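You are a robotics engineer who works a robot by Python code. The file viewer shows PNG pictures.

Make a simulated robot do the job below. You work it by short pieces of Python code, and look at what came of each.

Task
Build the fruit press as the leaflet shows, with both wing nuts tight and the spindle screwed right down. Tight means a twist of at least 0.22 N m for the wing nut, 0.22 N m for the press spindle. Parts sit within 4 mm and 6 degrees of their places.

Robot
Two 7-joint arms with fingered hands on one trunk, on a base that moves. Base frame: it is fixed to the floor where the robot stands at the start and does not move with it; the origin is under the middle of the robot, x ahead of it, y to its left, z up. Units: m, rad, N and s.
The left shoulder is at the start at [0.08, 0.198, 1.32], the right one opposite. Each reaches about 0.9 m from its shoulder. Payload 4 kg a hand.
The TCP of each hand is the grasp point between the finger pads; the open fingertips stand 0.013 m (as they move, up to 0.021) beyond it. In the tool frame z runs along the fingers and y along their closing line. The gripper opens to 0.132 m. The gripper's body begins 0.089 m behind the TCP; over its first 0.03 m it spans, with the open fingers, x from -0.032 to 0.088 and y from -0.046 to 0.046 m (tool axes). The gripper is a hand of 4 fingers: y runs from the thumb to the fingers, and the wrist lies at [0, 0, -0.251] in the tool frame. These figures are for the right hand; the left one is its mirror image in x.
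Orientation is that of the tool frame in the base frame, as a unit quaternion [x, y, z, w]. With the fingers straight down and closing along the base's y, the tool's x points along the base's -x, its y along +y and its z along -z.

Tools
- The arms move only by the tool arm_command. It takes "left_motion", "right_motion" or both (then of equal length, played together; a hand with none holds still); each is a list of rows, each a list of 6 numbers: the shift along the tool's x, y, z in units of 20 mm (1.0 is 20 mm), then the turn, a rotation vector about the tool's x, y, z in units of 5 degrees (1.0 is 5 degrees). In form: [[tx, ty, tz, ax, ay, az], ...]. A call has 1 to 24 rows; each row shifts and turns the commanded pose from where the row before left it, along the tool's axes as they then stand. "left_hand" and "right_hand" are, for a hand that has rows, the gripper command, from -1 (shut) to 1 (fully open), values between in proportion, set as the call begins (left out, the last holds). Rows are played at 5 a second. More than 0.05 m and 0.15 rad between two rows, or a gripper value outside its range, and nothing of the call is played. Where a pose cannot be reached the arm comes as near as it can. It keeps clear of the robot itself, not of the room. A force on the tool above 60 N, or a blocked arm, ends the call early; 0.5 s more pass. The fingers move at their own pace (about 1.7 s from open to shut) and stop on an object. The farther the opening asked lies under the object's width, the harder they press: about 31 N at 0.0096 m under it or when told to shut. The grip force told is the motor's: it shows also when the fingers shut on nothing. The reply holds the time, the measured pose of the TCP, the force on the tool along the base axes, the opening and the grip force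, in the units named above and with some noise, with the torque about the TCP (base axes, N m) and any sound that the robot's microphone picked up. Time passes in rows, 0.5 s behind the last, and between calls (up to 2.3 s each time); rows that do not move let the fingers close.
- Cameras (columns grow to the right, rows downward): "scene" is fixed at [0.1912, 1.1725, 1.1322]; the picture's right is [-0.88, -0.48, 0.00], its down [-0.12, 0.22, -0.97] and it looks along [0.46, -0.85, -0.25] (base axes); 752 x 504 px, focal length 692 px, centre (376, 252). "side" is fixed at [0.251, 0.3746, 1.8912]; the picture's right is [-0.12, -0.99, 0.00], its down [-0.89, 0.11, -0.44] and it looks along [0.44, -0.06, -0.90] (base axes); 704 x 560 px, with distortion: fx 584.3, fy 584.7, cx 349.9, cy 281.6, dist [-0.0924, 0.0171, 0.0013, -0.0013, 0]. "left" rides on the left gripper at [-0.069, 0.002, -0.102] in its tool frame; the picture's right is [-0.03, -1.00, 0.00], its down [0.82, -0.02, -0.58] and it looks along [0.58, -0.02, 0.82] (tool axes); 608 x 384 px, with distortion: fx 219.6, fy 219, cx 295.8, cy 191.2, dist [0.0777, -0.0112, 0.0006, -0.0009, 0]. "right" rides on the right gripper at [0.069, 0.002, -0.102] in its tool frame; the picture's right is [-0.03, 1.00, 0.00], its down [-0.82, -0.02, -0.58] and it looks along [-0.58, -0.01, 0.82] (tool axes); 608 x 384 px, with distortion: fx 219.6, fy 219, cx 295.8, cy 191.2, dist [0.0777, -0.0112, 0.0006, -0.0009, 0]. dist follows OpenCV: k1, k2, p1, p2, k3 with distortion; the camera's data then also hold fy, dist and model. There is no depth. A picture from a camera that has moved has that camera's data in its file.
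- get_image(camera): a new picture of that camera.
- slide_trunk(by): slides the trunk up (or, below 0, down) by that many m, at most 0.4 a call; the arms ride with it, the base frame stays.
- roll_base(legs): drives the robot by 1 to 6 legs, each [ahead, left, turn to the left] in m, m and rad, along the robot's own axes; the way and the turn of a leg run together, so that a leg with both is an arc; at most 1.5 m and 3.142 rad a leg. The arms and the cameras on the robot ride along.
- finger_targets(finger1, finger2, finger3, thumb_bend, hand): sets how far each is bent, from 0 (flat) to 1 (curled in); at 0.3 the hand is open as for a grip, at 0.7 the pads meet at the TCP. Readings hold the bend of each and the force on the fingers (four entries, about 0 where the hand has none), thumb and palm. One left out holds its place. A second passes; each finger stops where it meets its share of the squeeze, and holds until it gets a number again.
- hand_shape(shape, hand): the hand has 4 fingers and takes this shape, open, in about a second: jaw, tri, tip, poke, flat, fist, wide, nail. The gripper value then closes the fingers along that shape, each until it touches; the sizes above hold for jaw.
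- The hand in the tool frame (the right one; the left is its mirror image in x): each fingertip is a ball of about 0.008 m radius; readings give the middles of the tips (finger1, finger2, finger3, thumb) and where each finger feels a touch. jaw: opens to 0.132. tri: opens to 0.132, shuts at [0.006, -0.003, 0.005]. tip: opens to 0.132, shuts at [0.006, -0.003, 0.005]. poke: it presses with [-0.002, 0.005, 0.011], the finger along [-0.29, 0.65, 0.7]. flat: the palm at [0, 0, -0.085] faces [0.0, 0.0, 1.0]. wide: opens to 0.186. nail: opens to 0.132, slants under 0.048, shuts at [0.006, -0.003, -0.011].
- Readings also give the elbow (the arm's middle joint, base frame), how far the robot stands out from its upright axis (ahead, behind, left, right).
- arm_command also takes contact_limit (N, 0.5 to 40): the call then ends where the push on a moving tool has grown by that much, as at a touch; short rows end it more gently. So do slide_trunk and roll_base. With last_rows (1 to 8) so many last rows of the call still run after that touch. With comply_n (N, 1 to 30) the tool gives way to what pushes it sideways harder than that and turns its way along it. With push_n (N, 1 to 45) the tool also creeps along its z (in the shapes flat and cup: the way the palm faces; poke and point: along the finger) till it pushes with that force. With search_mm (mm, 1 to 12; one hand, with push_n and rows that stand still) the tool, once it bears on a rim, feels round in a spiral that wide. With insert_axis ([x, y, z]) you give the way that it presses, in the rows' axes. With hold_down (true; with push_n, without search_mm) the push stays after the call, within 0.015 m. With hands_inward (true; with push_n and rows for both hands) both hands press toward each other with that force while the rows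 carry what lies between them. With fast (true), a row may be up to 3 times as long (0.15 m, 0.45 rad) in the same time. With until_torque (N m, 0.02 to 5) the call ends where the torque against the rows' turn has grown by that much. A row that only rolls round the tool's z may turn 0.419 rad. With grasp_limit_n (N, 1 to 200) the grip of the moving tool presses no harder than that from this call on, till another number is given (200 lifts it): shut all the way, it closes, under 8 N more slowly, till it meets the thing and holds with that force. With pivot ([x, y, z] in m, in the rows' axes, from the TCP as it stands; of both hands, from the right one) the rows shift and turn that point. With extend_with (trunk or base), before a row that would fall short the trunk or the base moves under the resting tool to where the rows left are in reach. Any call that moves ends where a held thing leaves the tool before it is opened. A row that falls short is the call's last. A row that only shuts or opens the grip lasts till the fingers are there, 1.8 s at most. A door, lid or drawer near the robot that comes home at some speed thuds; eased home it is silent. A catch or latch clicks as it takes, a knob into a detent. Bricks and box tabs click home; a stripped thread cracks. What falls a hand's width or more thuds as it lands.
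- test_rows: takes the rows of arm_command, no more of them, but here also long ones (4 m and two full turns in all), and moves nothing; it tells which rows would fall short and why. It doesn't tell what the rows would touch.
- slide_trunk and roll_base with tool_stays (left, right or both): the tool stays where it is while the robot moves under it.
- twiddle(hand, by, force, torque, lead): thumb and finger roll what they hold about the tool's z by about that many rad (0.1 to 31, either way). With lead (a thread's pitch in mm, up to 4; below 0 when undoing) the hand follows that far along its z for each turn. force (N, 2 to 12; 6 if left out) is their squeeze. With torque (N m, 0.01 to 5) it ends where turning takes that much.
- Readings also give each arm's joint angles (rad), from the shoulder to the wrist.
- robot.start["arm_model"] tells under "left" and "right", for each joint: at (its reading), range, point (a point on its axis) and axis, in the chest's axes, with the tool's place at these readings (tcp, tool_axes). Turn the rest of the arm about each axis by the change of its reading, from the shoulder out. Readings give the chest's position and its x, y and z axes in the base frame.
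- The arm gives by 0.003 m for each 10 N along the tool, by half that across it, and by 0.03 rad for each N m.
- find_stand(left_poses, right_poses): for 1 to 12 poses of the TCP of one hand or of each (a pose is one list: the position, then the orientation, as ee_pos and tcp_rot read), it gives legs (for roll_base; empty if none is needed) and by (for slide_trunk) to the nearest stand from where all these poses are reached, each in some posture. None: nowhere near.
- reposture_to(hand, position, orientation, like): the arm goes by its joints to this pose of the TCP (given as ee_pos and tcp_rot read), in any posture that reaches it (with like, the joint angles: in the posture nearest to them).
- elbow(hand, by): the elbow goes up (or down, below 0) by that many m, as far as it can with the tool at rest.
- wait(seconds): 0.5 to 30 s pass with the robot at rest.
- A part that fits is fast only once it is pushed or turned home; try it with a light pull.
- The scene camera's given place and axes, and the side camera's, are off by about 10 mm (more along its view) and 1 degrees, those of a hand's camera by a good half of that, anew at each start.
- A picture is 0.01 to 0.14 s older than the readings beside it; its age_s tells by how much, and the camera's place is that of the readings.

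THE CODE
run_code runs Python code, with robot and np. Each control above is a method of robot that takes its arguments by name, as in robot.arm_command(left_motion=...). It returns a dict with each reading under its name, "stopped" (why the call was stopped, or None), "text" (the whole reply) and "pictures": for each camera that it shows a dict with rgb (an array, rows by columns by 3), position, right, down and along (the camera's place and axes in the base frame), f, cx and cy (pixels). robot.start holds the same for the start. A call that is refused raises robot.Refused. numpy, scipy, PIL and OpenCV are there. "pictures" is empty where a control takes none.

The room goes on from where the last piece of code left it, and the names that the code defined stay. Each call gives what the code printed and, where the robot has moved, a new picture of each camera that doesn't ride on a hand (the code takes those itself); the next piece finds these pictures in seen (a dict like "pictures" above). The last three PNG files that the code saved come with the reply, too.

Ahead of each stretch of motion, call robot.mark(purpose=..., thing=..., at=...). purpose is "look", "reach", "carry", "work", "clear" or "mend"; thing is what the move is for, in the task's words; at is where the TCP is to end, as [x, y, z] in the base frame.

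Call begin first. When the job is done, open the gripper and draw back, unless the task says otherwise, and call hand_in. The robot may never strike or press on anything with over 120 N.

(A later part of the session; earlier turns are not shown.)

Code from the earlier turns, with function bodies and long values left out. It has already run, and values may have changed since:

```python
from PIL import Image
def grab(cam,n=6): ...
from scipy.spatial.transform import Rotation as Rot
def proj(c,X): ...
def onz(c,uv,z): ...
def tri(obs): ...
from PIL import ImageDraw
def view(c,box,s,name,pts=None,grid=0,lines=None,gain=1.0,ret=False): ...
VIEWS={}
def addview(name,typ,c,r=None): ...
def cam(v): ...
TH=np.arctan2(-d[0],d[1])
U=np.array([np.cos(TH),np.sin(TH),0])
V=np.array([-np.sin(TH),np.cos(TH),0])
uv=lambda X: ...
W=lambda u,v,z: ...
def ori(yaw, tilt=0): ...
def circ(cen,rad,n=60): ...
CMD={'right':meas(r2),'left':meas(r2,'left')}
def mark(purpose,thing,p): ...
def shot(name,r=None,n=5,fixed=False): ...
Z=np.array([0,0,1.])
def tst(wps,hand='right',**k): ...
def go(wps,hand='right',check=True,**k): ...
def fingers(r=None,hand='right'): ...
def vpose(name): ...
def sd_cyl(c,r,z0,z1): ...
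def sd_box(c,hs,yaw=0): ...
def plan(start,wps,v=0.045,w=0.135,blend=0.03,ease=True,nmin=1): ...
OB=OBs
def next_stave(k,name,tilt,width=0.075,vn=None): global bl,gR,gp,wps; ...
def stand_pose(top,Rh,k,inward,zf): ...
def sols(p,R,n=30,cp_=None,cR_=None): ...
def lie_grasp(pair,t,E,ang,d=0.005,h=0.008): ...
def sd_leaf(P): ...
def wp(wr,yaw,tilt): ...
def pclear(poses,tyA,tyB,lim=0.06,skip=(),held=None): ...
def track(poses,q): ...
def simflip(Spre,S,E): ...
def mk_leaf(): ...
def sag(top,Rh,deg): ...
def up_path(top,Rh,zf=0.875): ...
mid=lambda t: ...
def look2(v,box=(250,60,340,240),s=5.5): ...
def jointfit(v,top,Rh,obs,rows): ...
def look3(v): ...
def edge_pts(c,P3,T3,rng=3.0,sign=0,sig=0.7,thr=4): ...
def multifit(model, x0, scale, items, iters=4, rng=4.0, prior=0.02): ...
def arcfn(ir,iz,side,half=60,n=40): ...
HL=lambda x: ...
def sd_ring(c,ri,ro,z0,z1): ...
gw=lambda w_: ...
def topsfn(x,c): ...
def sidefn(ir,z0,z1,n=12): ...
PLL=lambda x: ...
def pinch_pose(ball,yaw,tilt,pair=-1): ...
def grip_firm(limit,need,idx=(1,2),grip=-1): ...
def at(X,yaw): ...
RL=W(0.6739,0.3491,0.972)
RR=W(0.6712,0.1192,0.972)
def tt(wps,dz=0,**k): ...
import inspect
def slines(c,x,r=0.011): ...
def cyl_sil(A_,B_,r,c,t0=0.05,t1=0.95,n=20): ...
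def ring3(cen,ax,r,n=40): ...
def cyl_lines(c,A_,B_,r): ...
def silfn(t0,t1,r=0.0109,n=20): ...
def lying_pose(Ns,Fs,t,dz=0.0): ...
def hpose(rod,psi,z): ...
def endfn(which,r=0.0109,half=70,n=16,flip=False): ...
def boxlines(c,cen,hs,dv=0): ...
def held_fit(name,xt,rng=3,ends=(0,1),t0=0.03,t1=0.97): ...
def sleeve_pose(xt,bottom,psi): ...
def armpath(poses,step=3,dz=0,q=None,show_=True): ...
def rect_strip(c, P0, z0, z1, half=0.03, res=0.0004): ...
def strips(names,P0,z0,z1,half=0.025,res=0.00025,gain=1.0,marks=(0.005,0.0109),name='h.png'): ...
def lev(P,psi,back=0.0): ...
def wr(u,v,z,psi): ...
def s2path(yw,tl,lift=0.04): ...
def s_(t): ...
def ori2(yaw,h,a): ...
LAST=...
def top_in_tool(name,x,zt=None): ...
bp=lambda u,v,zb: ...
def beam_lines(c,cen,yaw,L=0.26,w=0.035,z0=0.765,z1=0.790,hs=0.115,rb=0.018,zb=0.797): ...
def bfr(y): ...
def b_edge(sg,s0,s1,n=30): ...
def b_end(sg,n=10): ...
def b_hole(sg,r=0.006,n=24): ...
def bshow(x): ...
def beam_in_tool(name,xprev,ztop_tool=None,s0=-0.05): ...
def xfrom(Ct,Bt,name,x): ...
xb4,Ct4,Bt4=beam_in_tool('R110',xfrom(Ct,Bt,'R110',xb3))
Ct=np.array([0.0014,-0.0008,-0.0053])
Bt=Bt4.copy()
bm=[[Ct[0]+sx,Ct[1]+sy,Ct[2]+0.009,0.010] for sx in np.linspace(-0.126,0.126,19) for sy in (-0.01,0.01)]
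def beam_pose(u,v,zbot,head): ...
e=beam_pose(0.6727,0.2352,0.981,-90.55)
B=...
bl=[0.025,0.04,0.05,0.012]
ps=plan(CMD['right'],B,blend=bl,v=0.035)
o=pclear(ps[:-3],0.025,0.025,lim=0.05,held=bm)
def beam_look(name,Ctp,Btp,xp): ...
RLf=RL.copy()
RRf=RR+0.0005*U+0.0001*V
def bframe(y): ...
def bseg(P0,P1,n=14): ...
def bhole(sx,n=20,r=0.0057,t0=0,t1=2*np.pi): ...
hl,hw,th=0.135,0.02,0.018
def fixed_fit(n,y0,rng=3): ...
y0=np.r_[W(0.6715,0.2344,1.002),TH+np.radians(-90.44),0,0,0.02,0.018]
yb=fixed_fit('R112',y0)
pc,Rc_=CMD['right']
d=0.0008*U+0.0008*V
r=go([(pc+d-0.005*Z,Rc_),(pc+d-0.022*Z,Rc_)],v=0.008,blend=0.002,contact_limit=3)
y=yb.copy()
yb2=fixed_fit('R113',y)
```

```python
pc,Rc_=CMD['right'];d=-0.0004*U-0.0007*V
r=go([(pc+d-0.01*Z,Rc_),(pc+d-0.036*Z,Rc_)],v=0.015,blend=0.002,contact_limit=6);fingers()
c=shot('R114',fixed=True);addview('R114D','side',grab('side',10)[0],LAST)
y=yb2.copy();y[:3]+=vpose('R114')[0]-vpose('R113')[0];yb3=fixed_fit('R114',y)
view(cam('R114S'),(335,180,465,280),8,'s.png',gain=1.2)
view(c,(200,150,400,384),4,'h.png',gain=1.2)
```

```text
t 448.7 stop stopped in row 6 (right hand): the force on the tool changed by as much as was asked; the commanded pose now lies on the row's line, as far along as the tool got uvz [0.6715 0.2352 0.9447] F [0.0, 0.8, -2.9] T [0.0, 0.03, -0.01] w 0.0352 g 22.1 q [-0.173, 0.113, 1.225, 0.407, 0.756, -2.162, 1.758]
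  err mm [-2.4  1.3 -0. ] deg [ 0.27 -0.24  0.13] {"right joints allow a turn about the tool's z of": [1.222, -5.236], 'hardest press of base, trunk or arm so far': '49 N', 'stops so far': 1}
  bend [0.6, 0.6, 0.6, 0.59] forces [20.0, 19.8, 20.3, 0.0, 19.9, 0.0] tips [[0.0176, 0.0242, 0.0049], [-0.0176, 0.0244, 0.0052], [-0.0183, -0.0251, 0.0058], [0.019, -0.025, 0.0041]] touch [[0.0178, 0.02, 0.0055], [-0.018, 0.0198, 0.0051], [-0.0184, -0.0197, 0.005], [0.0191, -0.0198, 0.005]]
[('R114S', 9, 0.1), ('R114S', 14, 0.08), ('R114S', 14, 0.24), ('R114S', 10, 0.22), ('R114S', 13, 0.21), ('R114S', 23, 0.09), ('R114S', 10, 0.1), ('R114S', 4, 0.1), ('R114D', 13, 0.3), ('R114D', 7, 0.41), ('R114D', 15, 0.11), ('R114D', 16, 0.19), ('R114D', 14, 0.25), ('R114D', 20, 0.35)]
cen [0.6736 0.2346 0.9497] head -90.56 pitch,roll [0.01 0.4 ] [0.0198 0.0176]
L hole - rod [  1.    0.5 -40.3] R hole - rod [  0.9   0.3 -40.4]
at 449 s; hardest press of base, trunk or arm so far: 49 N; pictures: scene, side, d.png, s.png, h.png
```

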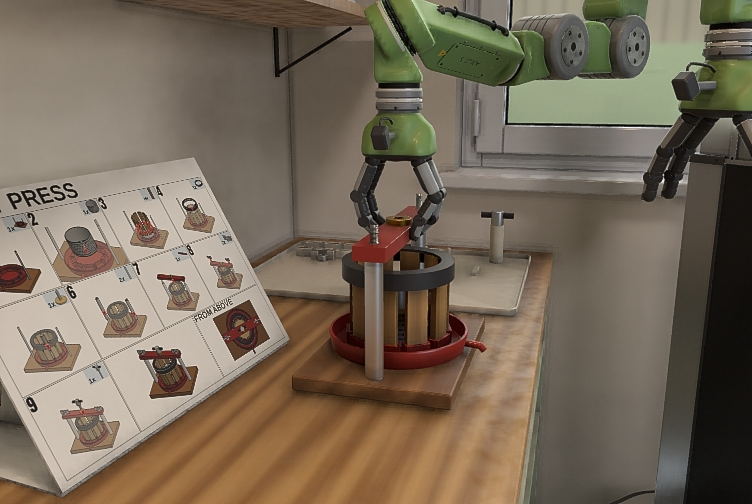

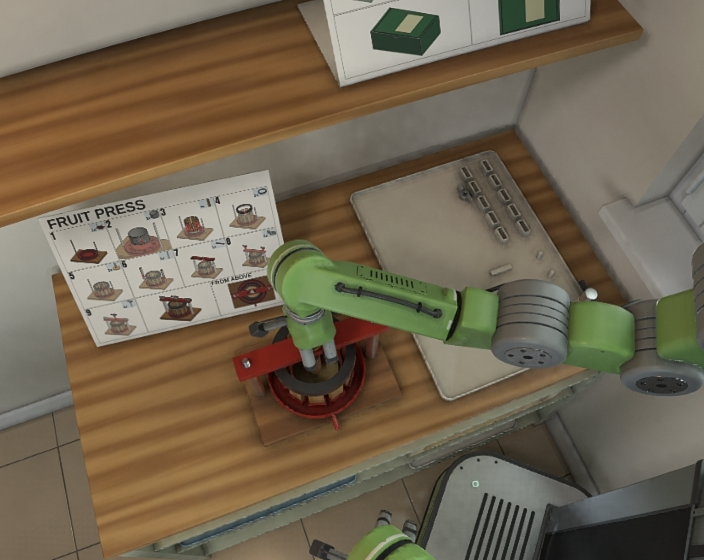

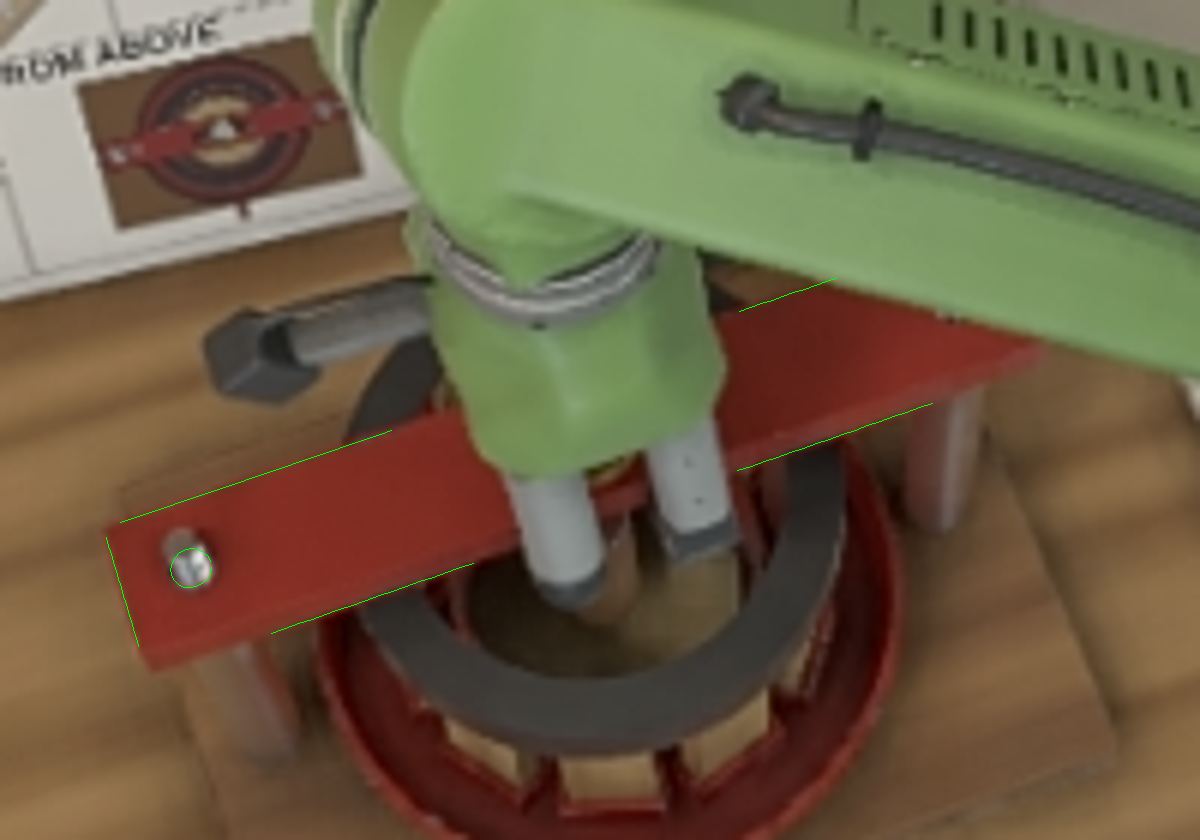

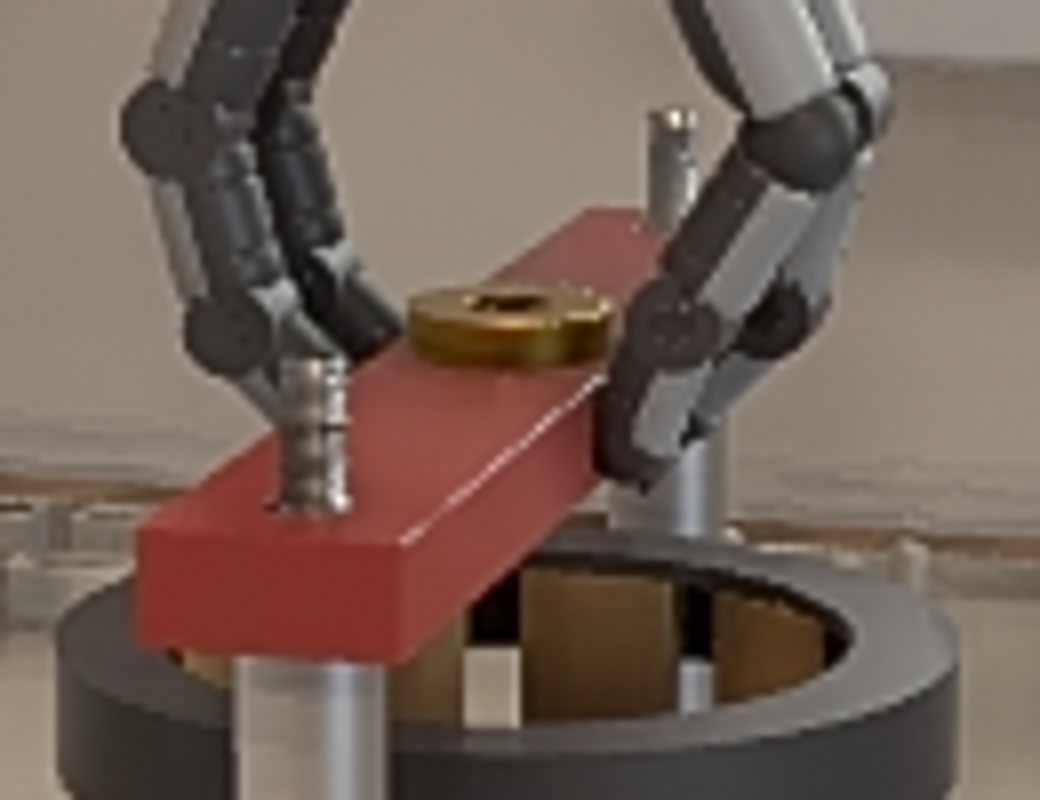

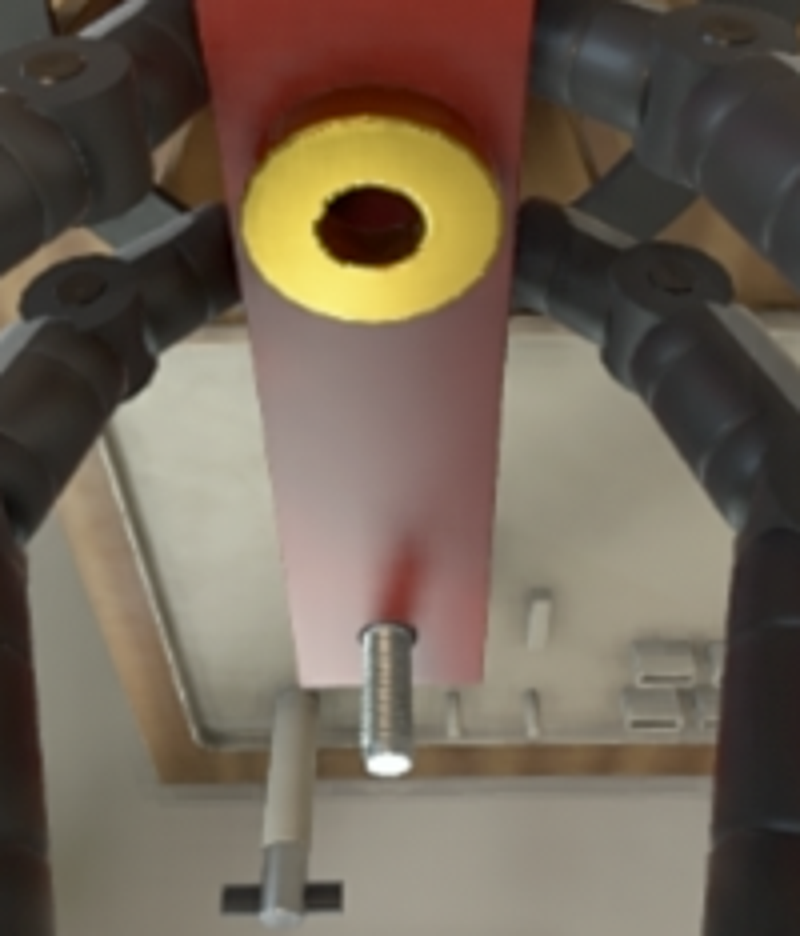

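```python
def crop_at(n,P,half,s,gain=1.2,**k):
    c=cam(n);q=proj(c,P)[0];box=(int(q[0]-half),int(q[1]-half),int(q[0]+half),int(q[1]+half));im=view(c,box,s,None,gain=gain,ret=True,**k);ImageDraw.Draw(im).text((3,3),n+' '+str(box[:2]),fill=(255,255,0));return im
def grid_ims(ims,nc,name):
    w=max(i.width for i in ims);h=max(i.height for i in ims);im=Image.new('RGB',(w*nc,h*((len(ims)+nc-1)//nc)))
    for k,i in enumerate(ims): im.paste(i,((k%nc)*w,(k//nc)*h))
    im.save(name)
def visible(P,half=20):
    out=[]
    for n in VIEWS:
        try: c=cam(n)
        except Exception: continue
        d=P-c['position'];L=np.linalg.norm(d)
        if d@c['along']/L<0.55: continue
        q=proj(c,P)[0];h,w=c['rgb'].shape[:2]
        if half<q[0]<w-half and half<q[1]<h-half: out.append((round(L/c['f']*1000,2),n))
    return sorted(out)
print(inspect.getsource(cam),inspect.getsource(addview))
```

```text
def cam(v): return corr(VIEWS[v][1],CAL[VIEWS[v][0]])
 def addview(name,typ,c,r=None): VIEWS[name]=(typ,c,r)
at 449 s; hardest press of base, trunk or arm so far: 49 N; pictures: none, as the robot has not moved
```

```python
N1p=W(0.675,-0.145,0.78);N2p=W(0.97,-0.22,0.78)
v1=visible(N1p);v2=visible(N2p);print(v1[:16]);print(v2[:16])
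grid_ims([crop_at(n,N1p,45,4.4) for _,n in v1[:12]],4,'n1.png')
grid_ims([crop_at(n,N2p,40,5) for _,n in v2[:12]],4,'n2.png')
grid_ims([crop_at('R114S',N2p,20,14),crop_at('R111D',N2p,20,14),crop_at('R111D',N1p,20,14)],3,'n3.png')
```

```text
[(np.float64(0.62), 'R109'), (np.float64(0.63), 'R108'), (np.float64(0.71), 'R4'), (np.float64(0.76), 'R110'), (np.float64(0.78), 'R107'), (np.float64(0.83), 'R5'), (np.float64(0.83), 'R6'), (np.float64(0.88), 'R111'), (np.float64(0.98), 'R77'), (np.float64(1.04), 'R79'), (np.float64(1.07), 'R78'), (np.float64(1.07), 'R80'), (np.float64(1.31), 'R100'), (np.float64(1.31), 'R101'), (np.float64(1.31), 'R99'), (np.float64(1.36), 'R102')]
[(np.float64(0.83), 'R51'), (np.float64(0.83), 'R52'), (np.float64(0.93), 'R54'), (np.float64(0.93), 'R55'), (np.float64(0.95), 'R45'), (np.float64(0.95), 'R46'), (np.float64(1.01), 'R48'), (np.float64(1.01), 'R90'), (np.float64(1.02), 'R49'), (np.float64(1.02), 'R93'), (np.float64(1.05), 'R37'), (np.float64(1.05), 'R38'), (np.float64(1.14), 'R41'), (np.float64(1.14), 'R42'), (np.float64(1.21), 'R32'), (np.float64(1.23), 'R33')]
at 449 s; hardest press of base, trunk or arm so far: 49 N; pictures: n1.png, n2.png, n3.png
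```

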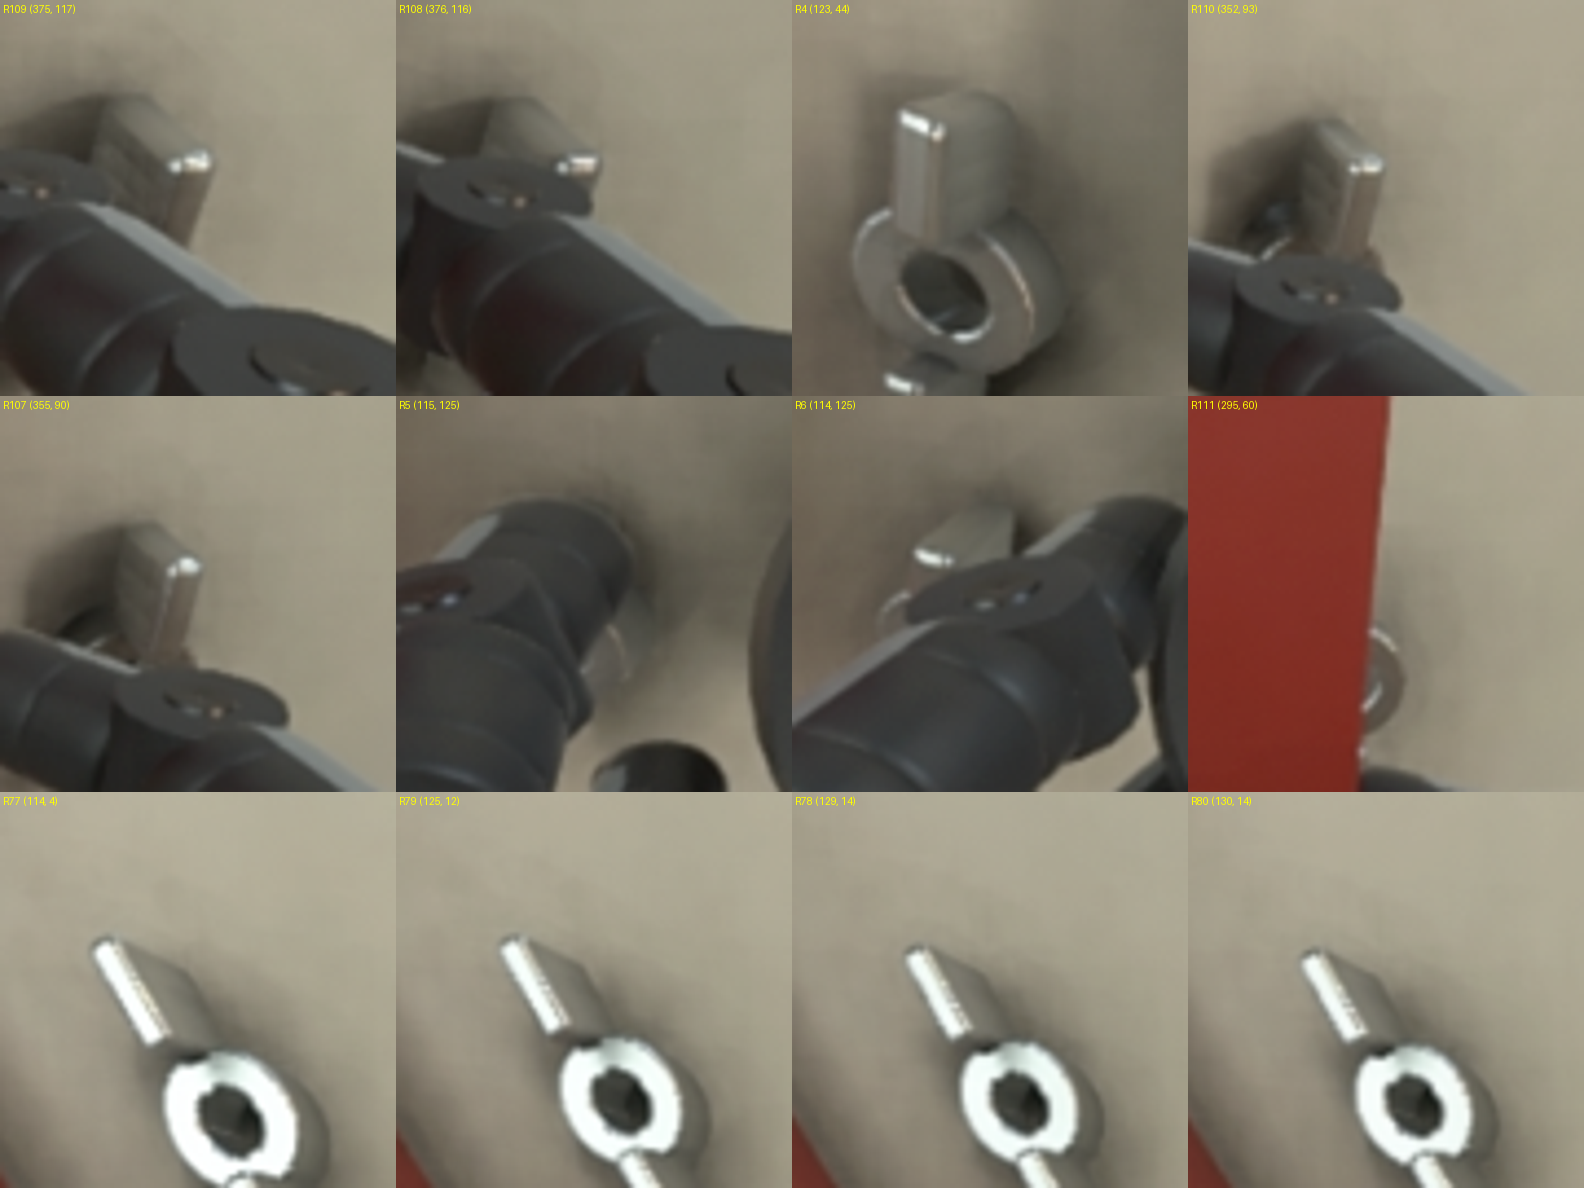

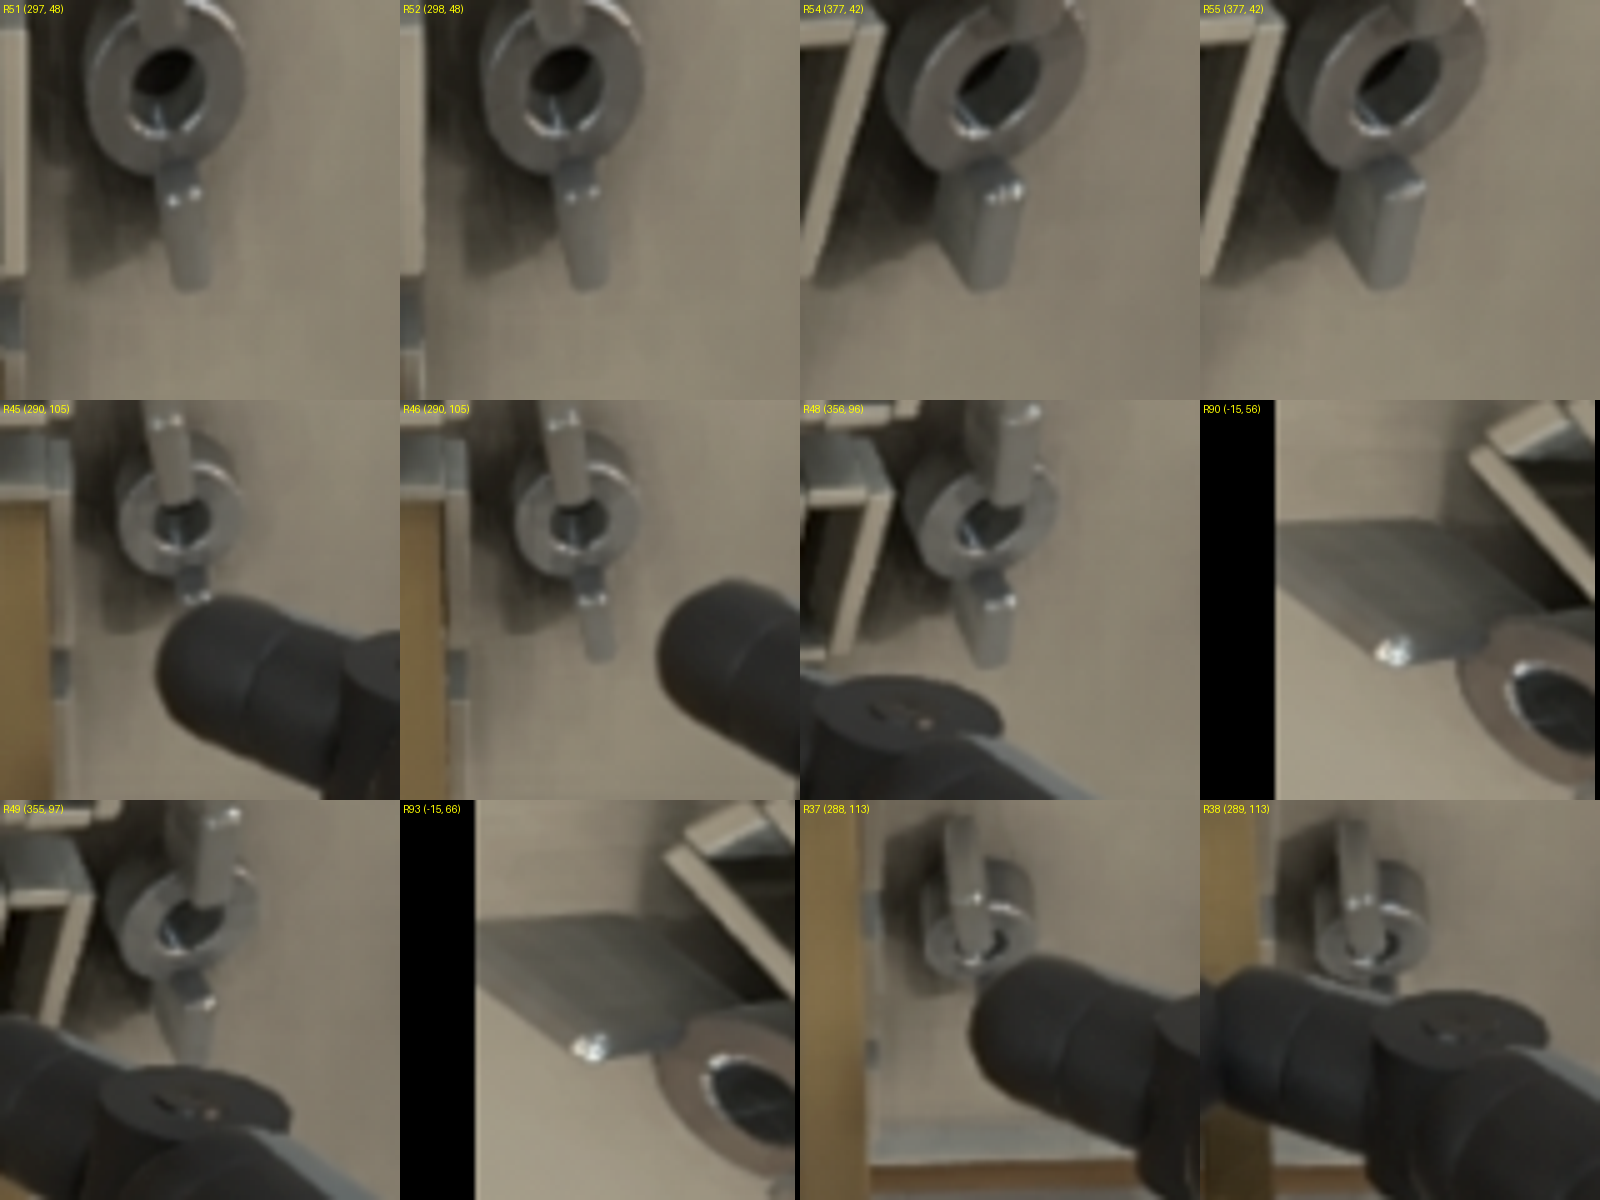

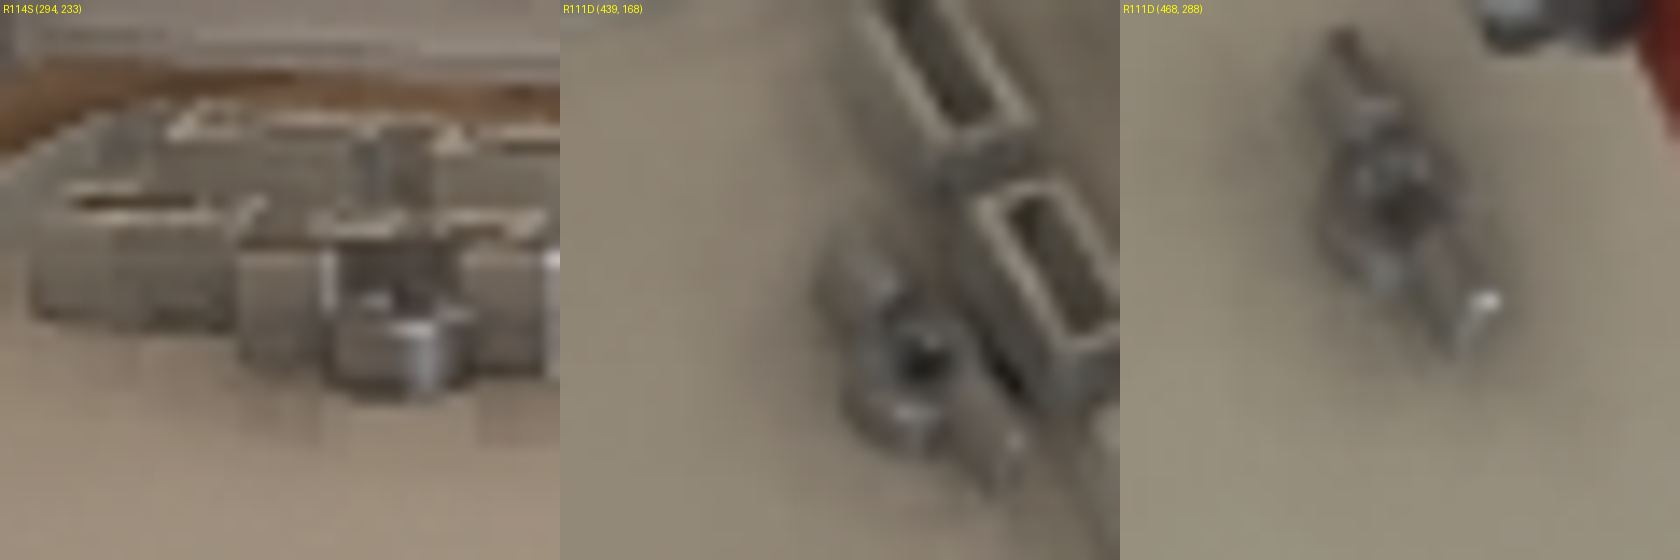

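```python
def P_(n,ox,oy,x,y,s): return (cam(n),(ox+x/s-0.5,oy+y/s-0.5))
h2=tri([P_('R51',297,48,168,93,5),P_('R54',377,42,195,88,5),P_('R46',290,105,180,122,5),P_('R48',356,96,190,122,5)]);print('hub2',uv(h2[0]),h2[1])
w2=tri([P_('R51',297,48,190,290,5),P_('R54',377,42,185,290,5),P_('R46',290,105,200,260,5),P_('R48',356,96,190,265,5)]);print('far wing outer top',uv(w2[0]),w2[1])
w2i=tri([P_('R51',297,48,184,197,5),P_('R54',377,42,205,193,5),P_('R46',290,105,192,200,5),P_('R48',356,96,200,203,5),P_('R90',-15,56,193,252,5)]);print('far wing inner top',uv(w2i[0]),w2i[1])
h1=tri([P_('R4',123,44,153,295,4.4),P_('R77',114,4,230,330,4.4),P_('R79',125,12,224,307,4.4)]);print('hub1',uv(h1[0]),h1[1])
w1=tri([P_('R4',123,44,128,122,4.4),P_('R77',114,4,103,150,4.4),P_('R107',355,90,183,170,4.4),P_('R110',352,93,177,165,4.4)]);print('near wing outer top',uv(w1[0]),w1[1])
for n in ('hA1','hA2','hA3'): print(n,[c_.cell_contents for c_ in OB[n].__closure__][1:])
def nut_lines(c,C,head,zh=0.012,rw=(0.011,0.027),zw=(0.004,0.024),tw=0.0025):
    a=np.cos(np.radians(head))*U+np.sin(np.radians(head))*V;b=np.cross(Z,a);L=[circ(C,0.011),circ(C+zh*Z,0.011),circ(C+zh*Z,0.005)]
    for s in (1,-1):
        L.append(np.array([C+s*r_*a+t_*b+zw[1]*Z for r_,t_ in ((rw[0],tw),(rw[1],tw),(rw[1],-tw),(rw[0],-tw),(rw[0],tw))]))
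        for t_ in (tw,-tw): L.append(np.array([C+s*r_*a+t_*b+z_*Z for r_,z_ in ((rw[0],zw[1]),(rw[0],zw[0]),(rw[1],zw[0]),(rw[1],zw[1]))]))
    return [proj(c,l) for l in L]
```

```text
hub2 [ 0.9567 -0.2254  0.7744] [array([ 0.9, -1.1]), array([0.1, 0.4]), array([-0.4,  0.6]), array([-0.5, -0.1])]
far wing outer top [ 0.9801 -0.2204  0.7841] [array([ 0.9, -1. ]), array([-0.2, -0. ]), array([-0.2,  0.6]), array([-0.4,  0.1])]
far wing inner top [ 0.9644 -0.2242  0.7875] [array([ 0.3, -1.4]), array([ 1.6, -0.2]), array([-0.7,  1. ]), array([0.5, 0.6]), array([ 2.8, -0.7])]
hub1 [ 0.6908 -0.1508  0.7789] [array([-1.5, -0.4]), array([ 0.2, -1.1]), array([0.7, 0.8])]
near wing outer top [ 0.6674 -0.152   0.7857] [array([-1.6, -1.9]), array([1.1, 1.2]), array([ 0.3, -0.3]), array([0.9, 0.3])]
hA1 [(np.float64(1.0062999999999998), np.float64(-0.25460000000000005), 0.775), (0.018, 0.009, 0.01)]
hA2 [(np.float64(0.9614000000000001), np.float64(-0.2549), 0.775), (0.018, 0.009, 0.01)]
hA3 [(np.float64(0.9165000000000001), np.float64(-0.25520000000000004), 0.775), (0.018, 0.009, 0.01)]
at 449 s; hardest press of base, trunk or arm so far: 49 N; pictures: none, as the robot has not moved
```

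```python
kw=dict(zh=0.011,rw=(0.009,0.0245),zw=(0.003,0.021))
C1=W(0.6908,-0.1508,0.765);C2=W(0.9560,-0.2254,0.765)
ims=[crop_at(n,C1+0.012*Z,h,200/h,lines=nut_lines(cam(n),C1,3,**kw)) for n,h in (('R4',55),('R77',50),('R99',36),('R98',36))]
ims+=[crop_at(n,C2+0.012*Z,h,200/h,lines=nut_lines(cam(n),C2,11,**kw)) for n,h in (('R51',50),('R54',50),('R46',40),('R48',40),('R90',60),('R114S',20),('R111D',20))]
ims+=[crop_at('R111D',C1+0.012*Z,20,10,lines=nut_lines(cam('R111D'),C1,3,**kw))]
grid_ims(ims,4,'n1.png')
```

```text
at 449 s; hardest press of base, trunk or arm so far: 49 N; pictures: n1.png
```

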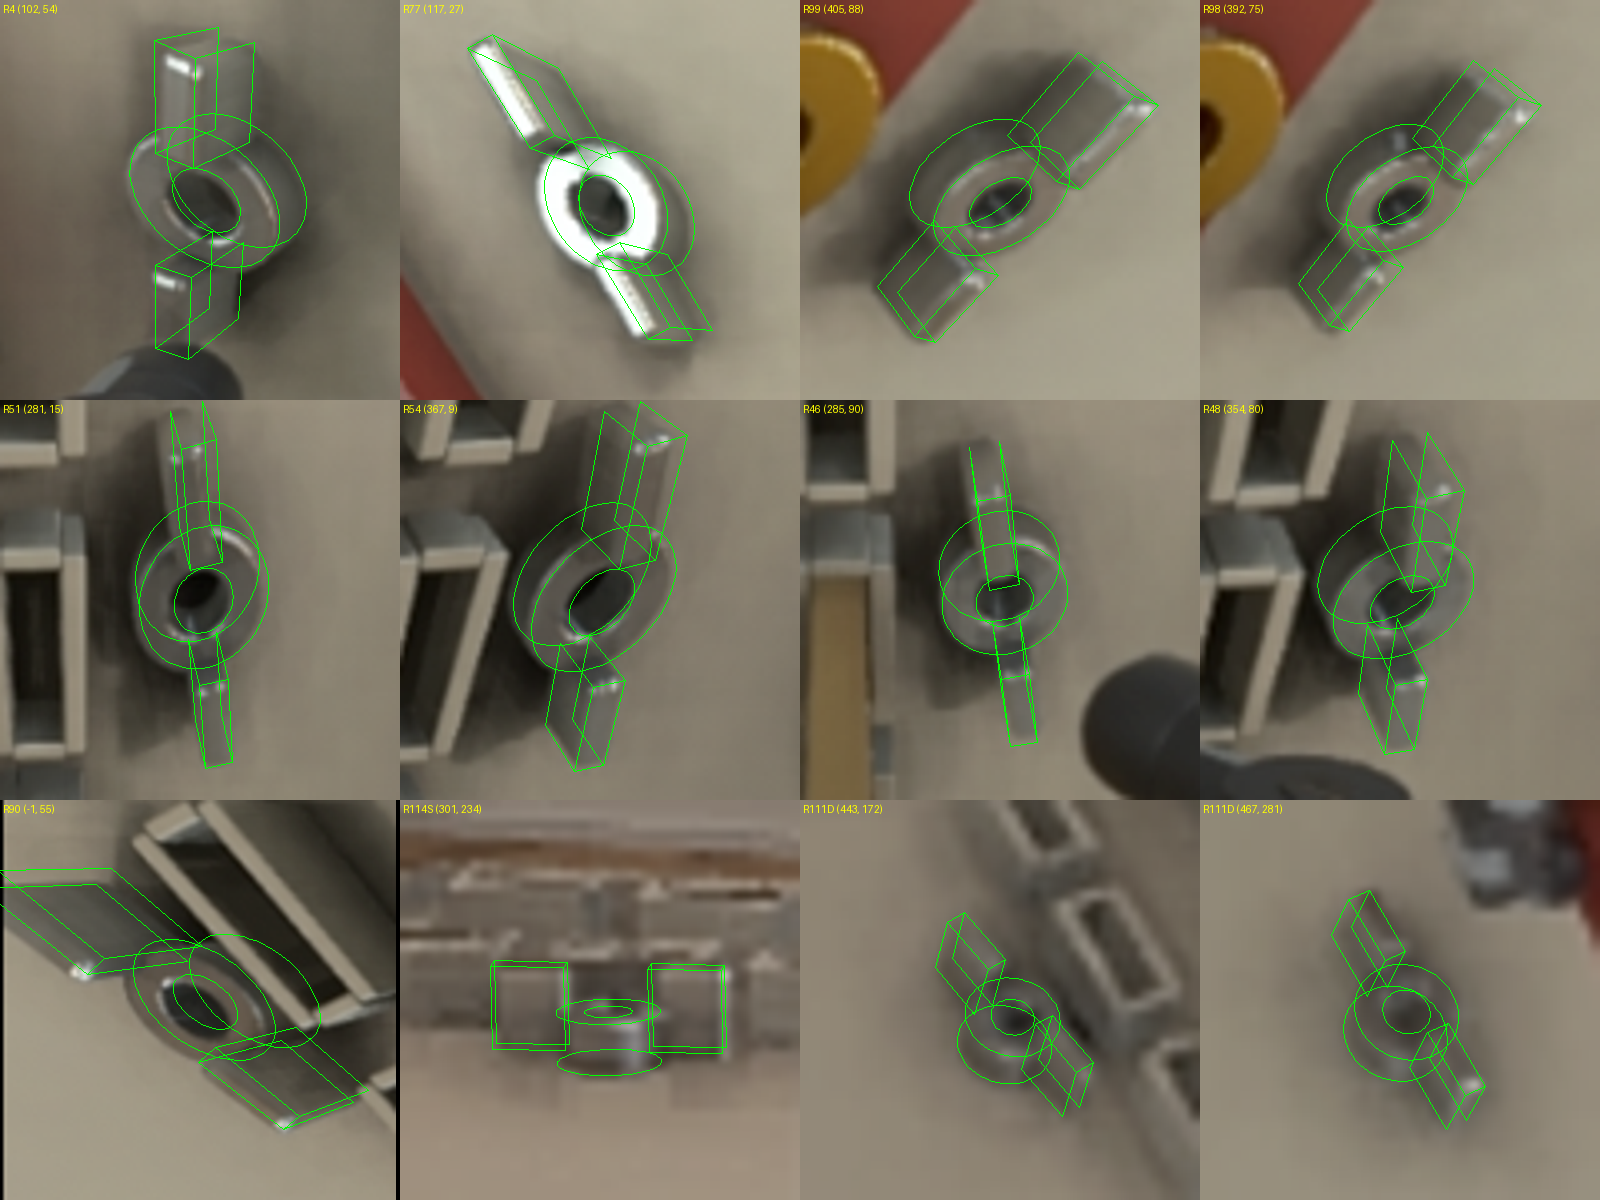

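```python
def bp(n,ox,oy,x,y,s,z):
    c,q=P_(n,ox,oy,x,y,s);return uv(np.ravel(onz(c,q,z))).round(4)
print('R51 socket A2 corners',bp('R51',281,15,85,172,4,0.785),bp('R51',281,15,84,358,4,0.785),'A3',bp('R51',281,15,86,62,4,0.785),'hub',bp('R51',281,15,200,205,4,0.776),'wings',bp('R51',281,15,186,52,4,0.786),bp('R51',281,15,216,368,4,0.786))
print('R54',bp('R54',367,9,107,155,4,0.785),bp('R54',367,9,47,352,4,0.785),'A3',bp('R54',367,9,140,58,4,0.785),'hub',bp('R54',367,9,197,203,4,0.776),'wings',bp('R54',367,9,252,40,4,0.786),bp('R54',367,9,188,367,4,0.786))
```

```text
R51 socket A2 corners [ 0.9478 -0.2462  0.785 ] [ 0.9785 -0.2461  0.785 ] A3 [ 0.9339 -0.2461  0.785 ] hub [ 0.9565 -0.226   0.776 ] wings [ 0.9328 -0.2318  0.786 ] [ 0.9806 -0.2213  0.786 ]
R54 [ 0.9451 -0.2474  0.785 ] [ 0.9762 -0.2476  0.785 ] A3 [ 0.9333 -0.2469  0.785 ] hub [ 0.9559 -0.2262  0.776 ] wings [ 0.9318 -0.2323  0.786 ] [ 0.9797 -0.2211  0.786 ]
at 449 s; hardest press of base, trunk or arm so far: 49 N; pictures: none, as the robot has not moved
```

```python
OB['beam']=sd_box((0.6728,0.2345,0.9405),(0.02,0.135,0.009),-0.55);OB['bush']=sd_cyl((0.6728,0.2345),0.017,0.94,0.958)
for k_,u_ in (('hA1',1.0063),('hA2',0.9615),('hA3',0.9172)): OB[k_]=sd_box((u_,-0.2547,0.775),(0.0163,0.008,0.01))
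OB['nut1']=sd_box((0.6908,-0.1508,0.7755),(0.0245,0.003,0.0105),3);OB['nut2']=sd_box((0.9562,-0.2261,0.7755),(0.0245,0.0025,0.0105),12.7)
C2=W(0.9562,-0.2261,0.765);nR=ori(12.7,0)
np_=C2+0.0185*Z+0.005*Z+nR[:,1]*(0.05-0.011)+nR[:,0]*0.0015
print(uv(np_),pclear([(np_,nR)],0.05,0.05,lim=0.02))
pc,Rc_=CMD['right']
A=[(pc+0.055*Z,Rc_),(W(0.755,0.12,0.995),ori(-65,0)),(W(0.79,-0.03,0.905),ori(-30,0)),(W(0.90,-0.15,0.845),ori(3,0)),(np_+0.036*Z,nR),(np_+0.022*Z,nR)];blA=[0.015,0.05,0.05,0.04,0.006]
ps=plan(CMD['right'],A,blend=blA);print(len(ps),tst(A+[(np_,nR)],blend=blA+[0]),pclear(ps,0.05,0.05,lim=0.035));q=armpath(ps,step=4)
```

```text
[ 0.9462 -0.1884  0.7885] [(-0.1, 'hA2', 'fingerA-1', 0.0), (0.3, 'hA3', 'fingerA-1', 0.0), (0.5, 'nut2', 'fingerA-1', 0.0), (10.5, 'trayF', 'fingerA+1', 0.0), (11.7, 'hA1', 'fingerB-1', 0.0), (15.5, 'table', 'fingerA+1', 0.0)]
19 None [(13.3, 'nut2', 'fingerA-1', 1.0), (14.0, 'hA2', 'fingerA-1', 1.0), (14.1, 'hA3', 'fingerA-1', 1.0), (18.7, 'rodR', 'fingerB-1', 0.22), (20.9, 'hA1', 'fingerB-1', 1.0), (21.6, 'beam', 'fingerB-1', 0.0), (27.0, 'bush', 'fingerA-1', 0.0), (32.5, 'trayF', 'fingerA+1', 1.0)]
0 [0.674 0.234 0.96 ] q [-0.17  0.13  1.25  0.38  0.78 -2.2   1.78] e 0.0 elb [ 0.51 -0.02  1.19] w [0.68 0.23 1.21] [(124, 'bush'), (129, 'shelf')]
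4 [0.736 0.146 0.995] q [ 0.04 -0.02  1.4   0.5   0.92 -2.41  1.36] e 0.0 elb [ 0.52 -0.07  1.19] w [0.74 0.15 1.25] [(65, 'shelf'), (155, 'rodR')]
8 [0.779 0.017 0.933] q [ 0.33 -0.22  1.24  0.85  0.89 -2.38  0.53] e 0.0 elb [ 0.51 -0.13  1.13] w [0.78 0.02 1.18] [(44, 'shelf'), (142, 'rodR')]
12 [ 0.853 -0.099  0.87 ] q [ 0.64  0.01  0.83  0.92  0.78 -2.2  -0.41] e 0.0 elb [ 0.55 -0.16  1.1 ] w [ 0.85 -0.1   1.12] [(66, 'shelf'), (187, 'wallB')]
16 [ 0.937 -0.181  0.829] q [ 0.82  0.48  0.39  0.68  0.6  -1.88 -1.15] e 0.0 elb [ 0.63 -0.18  1.12] w [ 0.94 -0.18  1.08] [(103, 'wallB'), (106, 'shelf')]
18 [ 0.946 -0.188  0.81 ] q [ 0.83  0.58  0.28  0.61  0.55 -1.77 -1.25] e 0.0 elb [ 0.65 -0.19  1.13] w [ 0.95 -0.19  1.06] [(94, 'wallB'), (118, 'shelf')]
at 449 s; hardest press of base, trunk or arm so far: 49 N; pictures: scene, side
```

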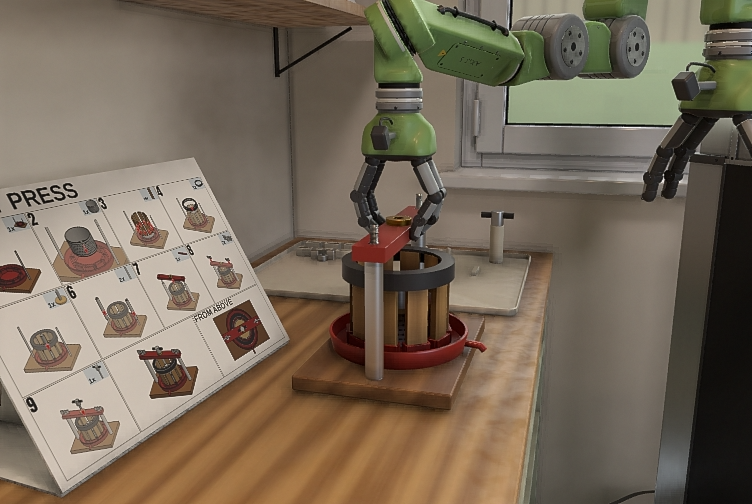

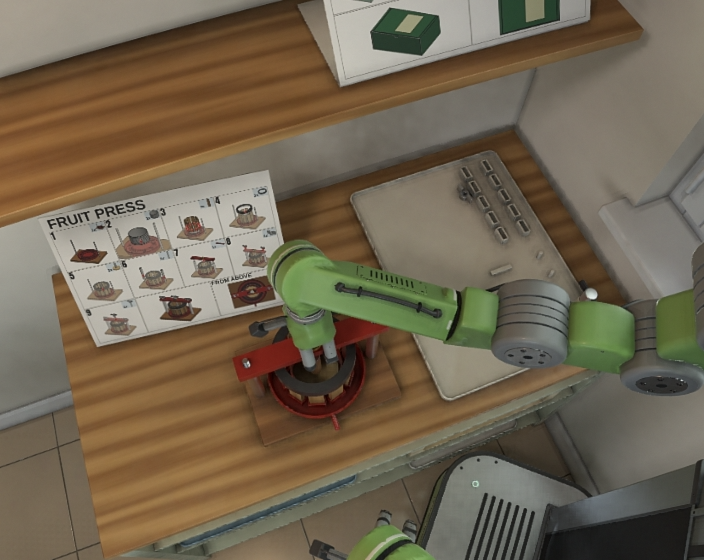

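```python
mark('clear','beam',A[0][0])
r=go([],hold=2,grip=gw(0.054));fingers()
if r.get('right_touch') is None:
    mark('reach','wing nut',np_)
    r=go(A,blend=blA,grip=gw(0.083));fingers()
    c=shot('R115',fixed=True)
    def sock_lines(c): return [boxlines(c,(u_,-0.2547,0.775),(0.0163,0.008,0.01)) for u_ in (1.0063,0.9615,0.9172)]
    view(c,(130,70,330,270),5,'h.png',gain=1.3,lines=nut_lines(c,C2,12.7,**kw)+sock_lines(c))
    view(cam('R115S'),(335,180,465,280),8,'s.png',gain=1.2)
```

```text
t 450.0 stop None uvz [0.6722 0.2343 0.9463] F [-0.3, 0.3, 0.0] T [0.0, -0.03, -0.01] w 0.0541 g 0.1 q [-0.173, 0.112, 1.225, 0.407, 0.754, -2.161, 1.758]
  err mm [-1.7  0.4  1.6] deg [ 0.18 -0.31  0.13] {'right_mean force': [-0.08, 0.15, -0.52], "right joints allow a turn about the tool's z of": [1.222, -5.236], 'hardest press of base, trunk or arm so far': '49 N', 'stops so far': 1}
  bend [0.54, 0.54, 0.54, 0.53] forces [0.0, 0.1, 0.1, 0.0, 0.0, 0.1] tips [[0.0182, 0.0355, 0.005], [-0.0176, 0.0355, 0.0044], [-0.0182, -0.0352, 0.0044], [0.0188, -0.0347, 0.0051]] touch None
t 454.3 stop None uvz [ 0.9465 -0.1894  0.8108] F [0.4, -0.4, -0.4] T [-0.02, -0.02, 0.0] w 0.0808 g 0.1 q [0.833, 0.55, 0.367, 0.538, 0.536, -1.744, -1.265]
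  err mm [ 0.4 -1.   0.3] deg [-0.23 -0.23  0.23] {"right joints allow a turn about the tool's z of": [4.363, -1.745], 'hardest press of base, trunk or arm so far': '49 N', 'stops so far': 1}
  bend [0.45, 0.45, 0.45, 0.46] forces [0.0, 0.0, 0.0, 0.1, 0.0, 0.0] tips [[0.0181, 0.0484, 0.0052], [-0.0176, 0.0489, 0.0052], [-0.0179, -0.0491, 0.0047], [0.0189, -0.0488, 0.0054]] touch None
at 454 s; hardest press of base, trunk or arm so far: 49 N; pictures: scene, side, h.png, s.png
```

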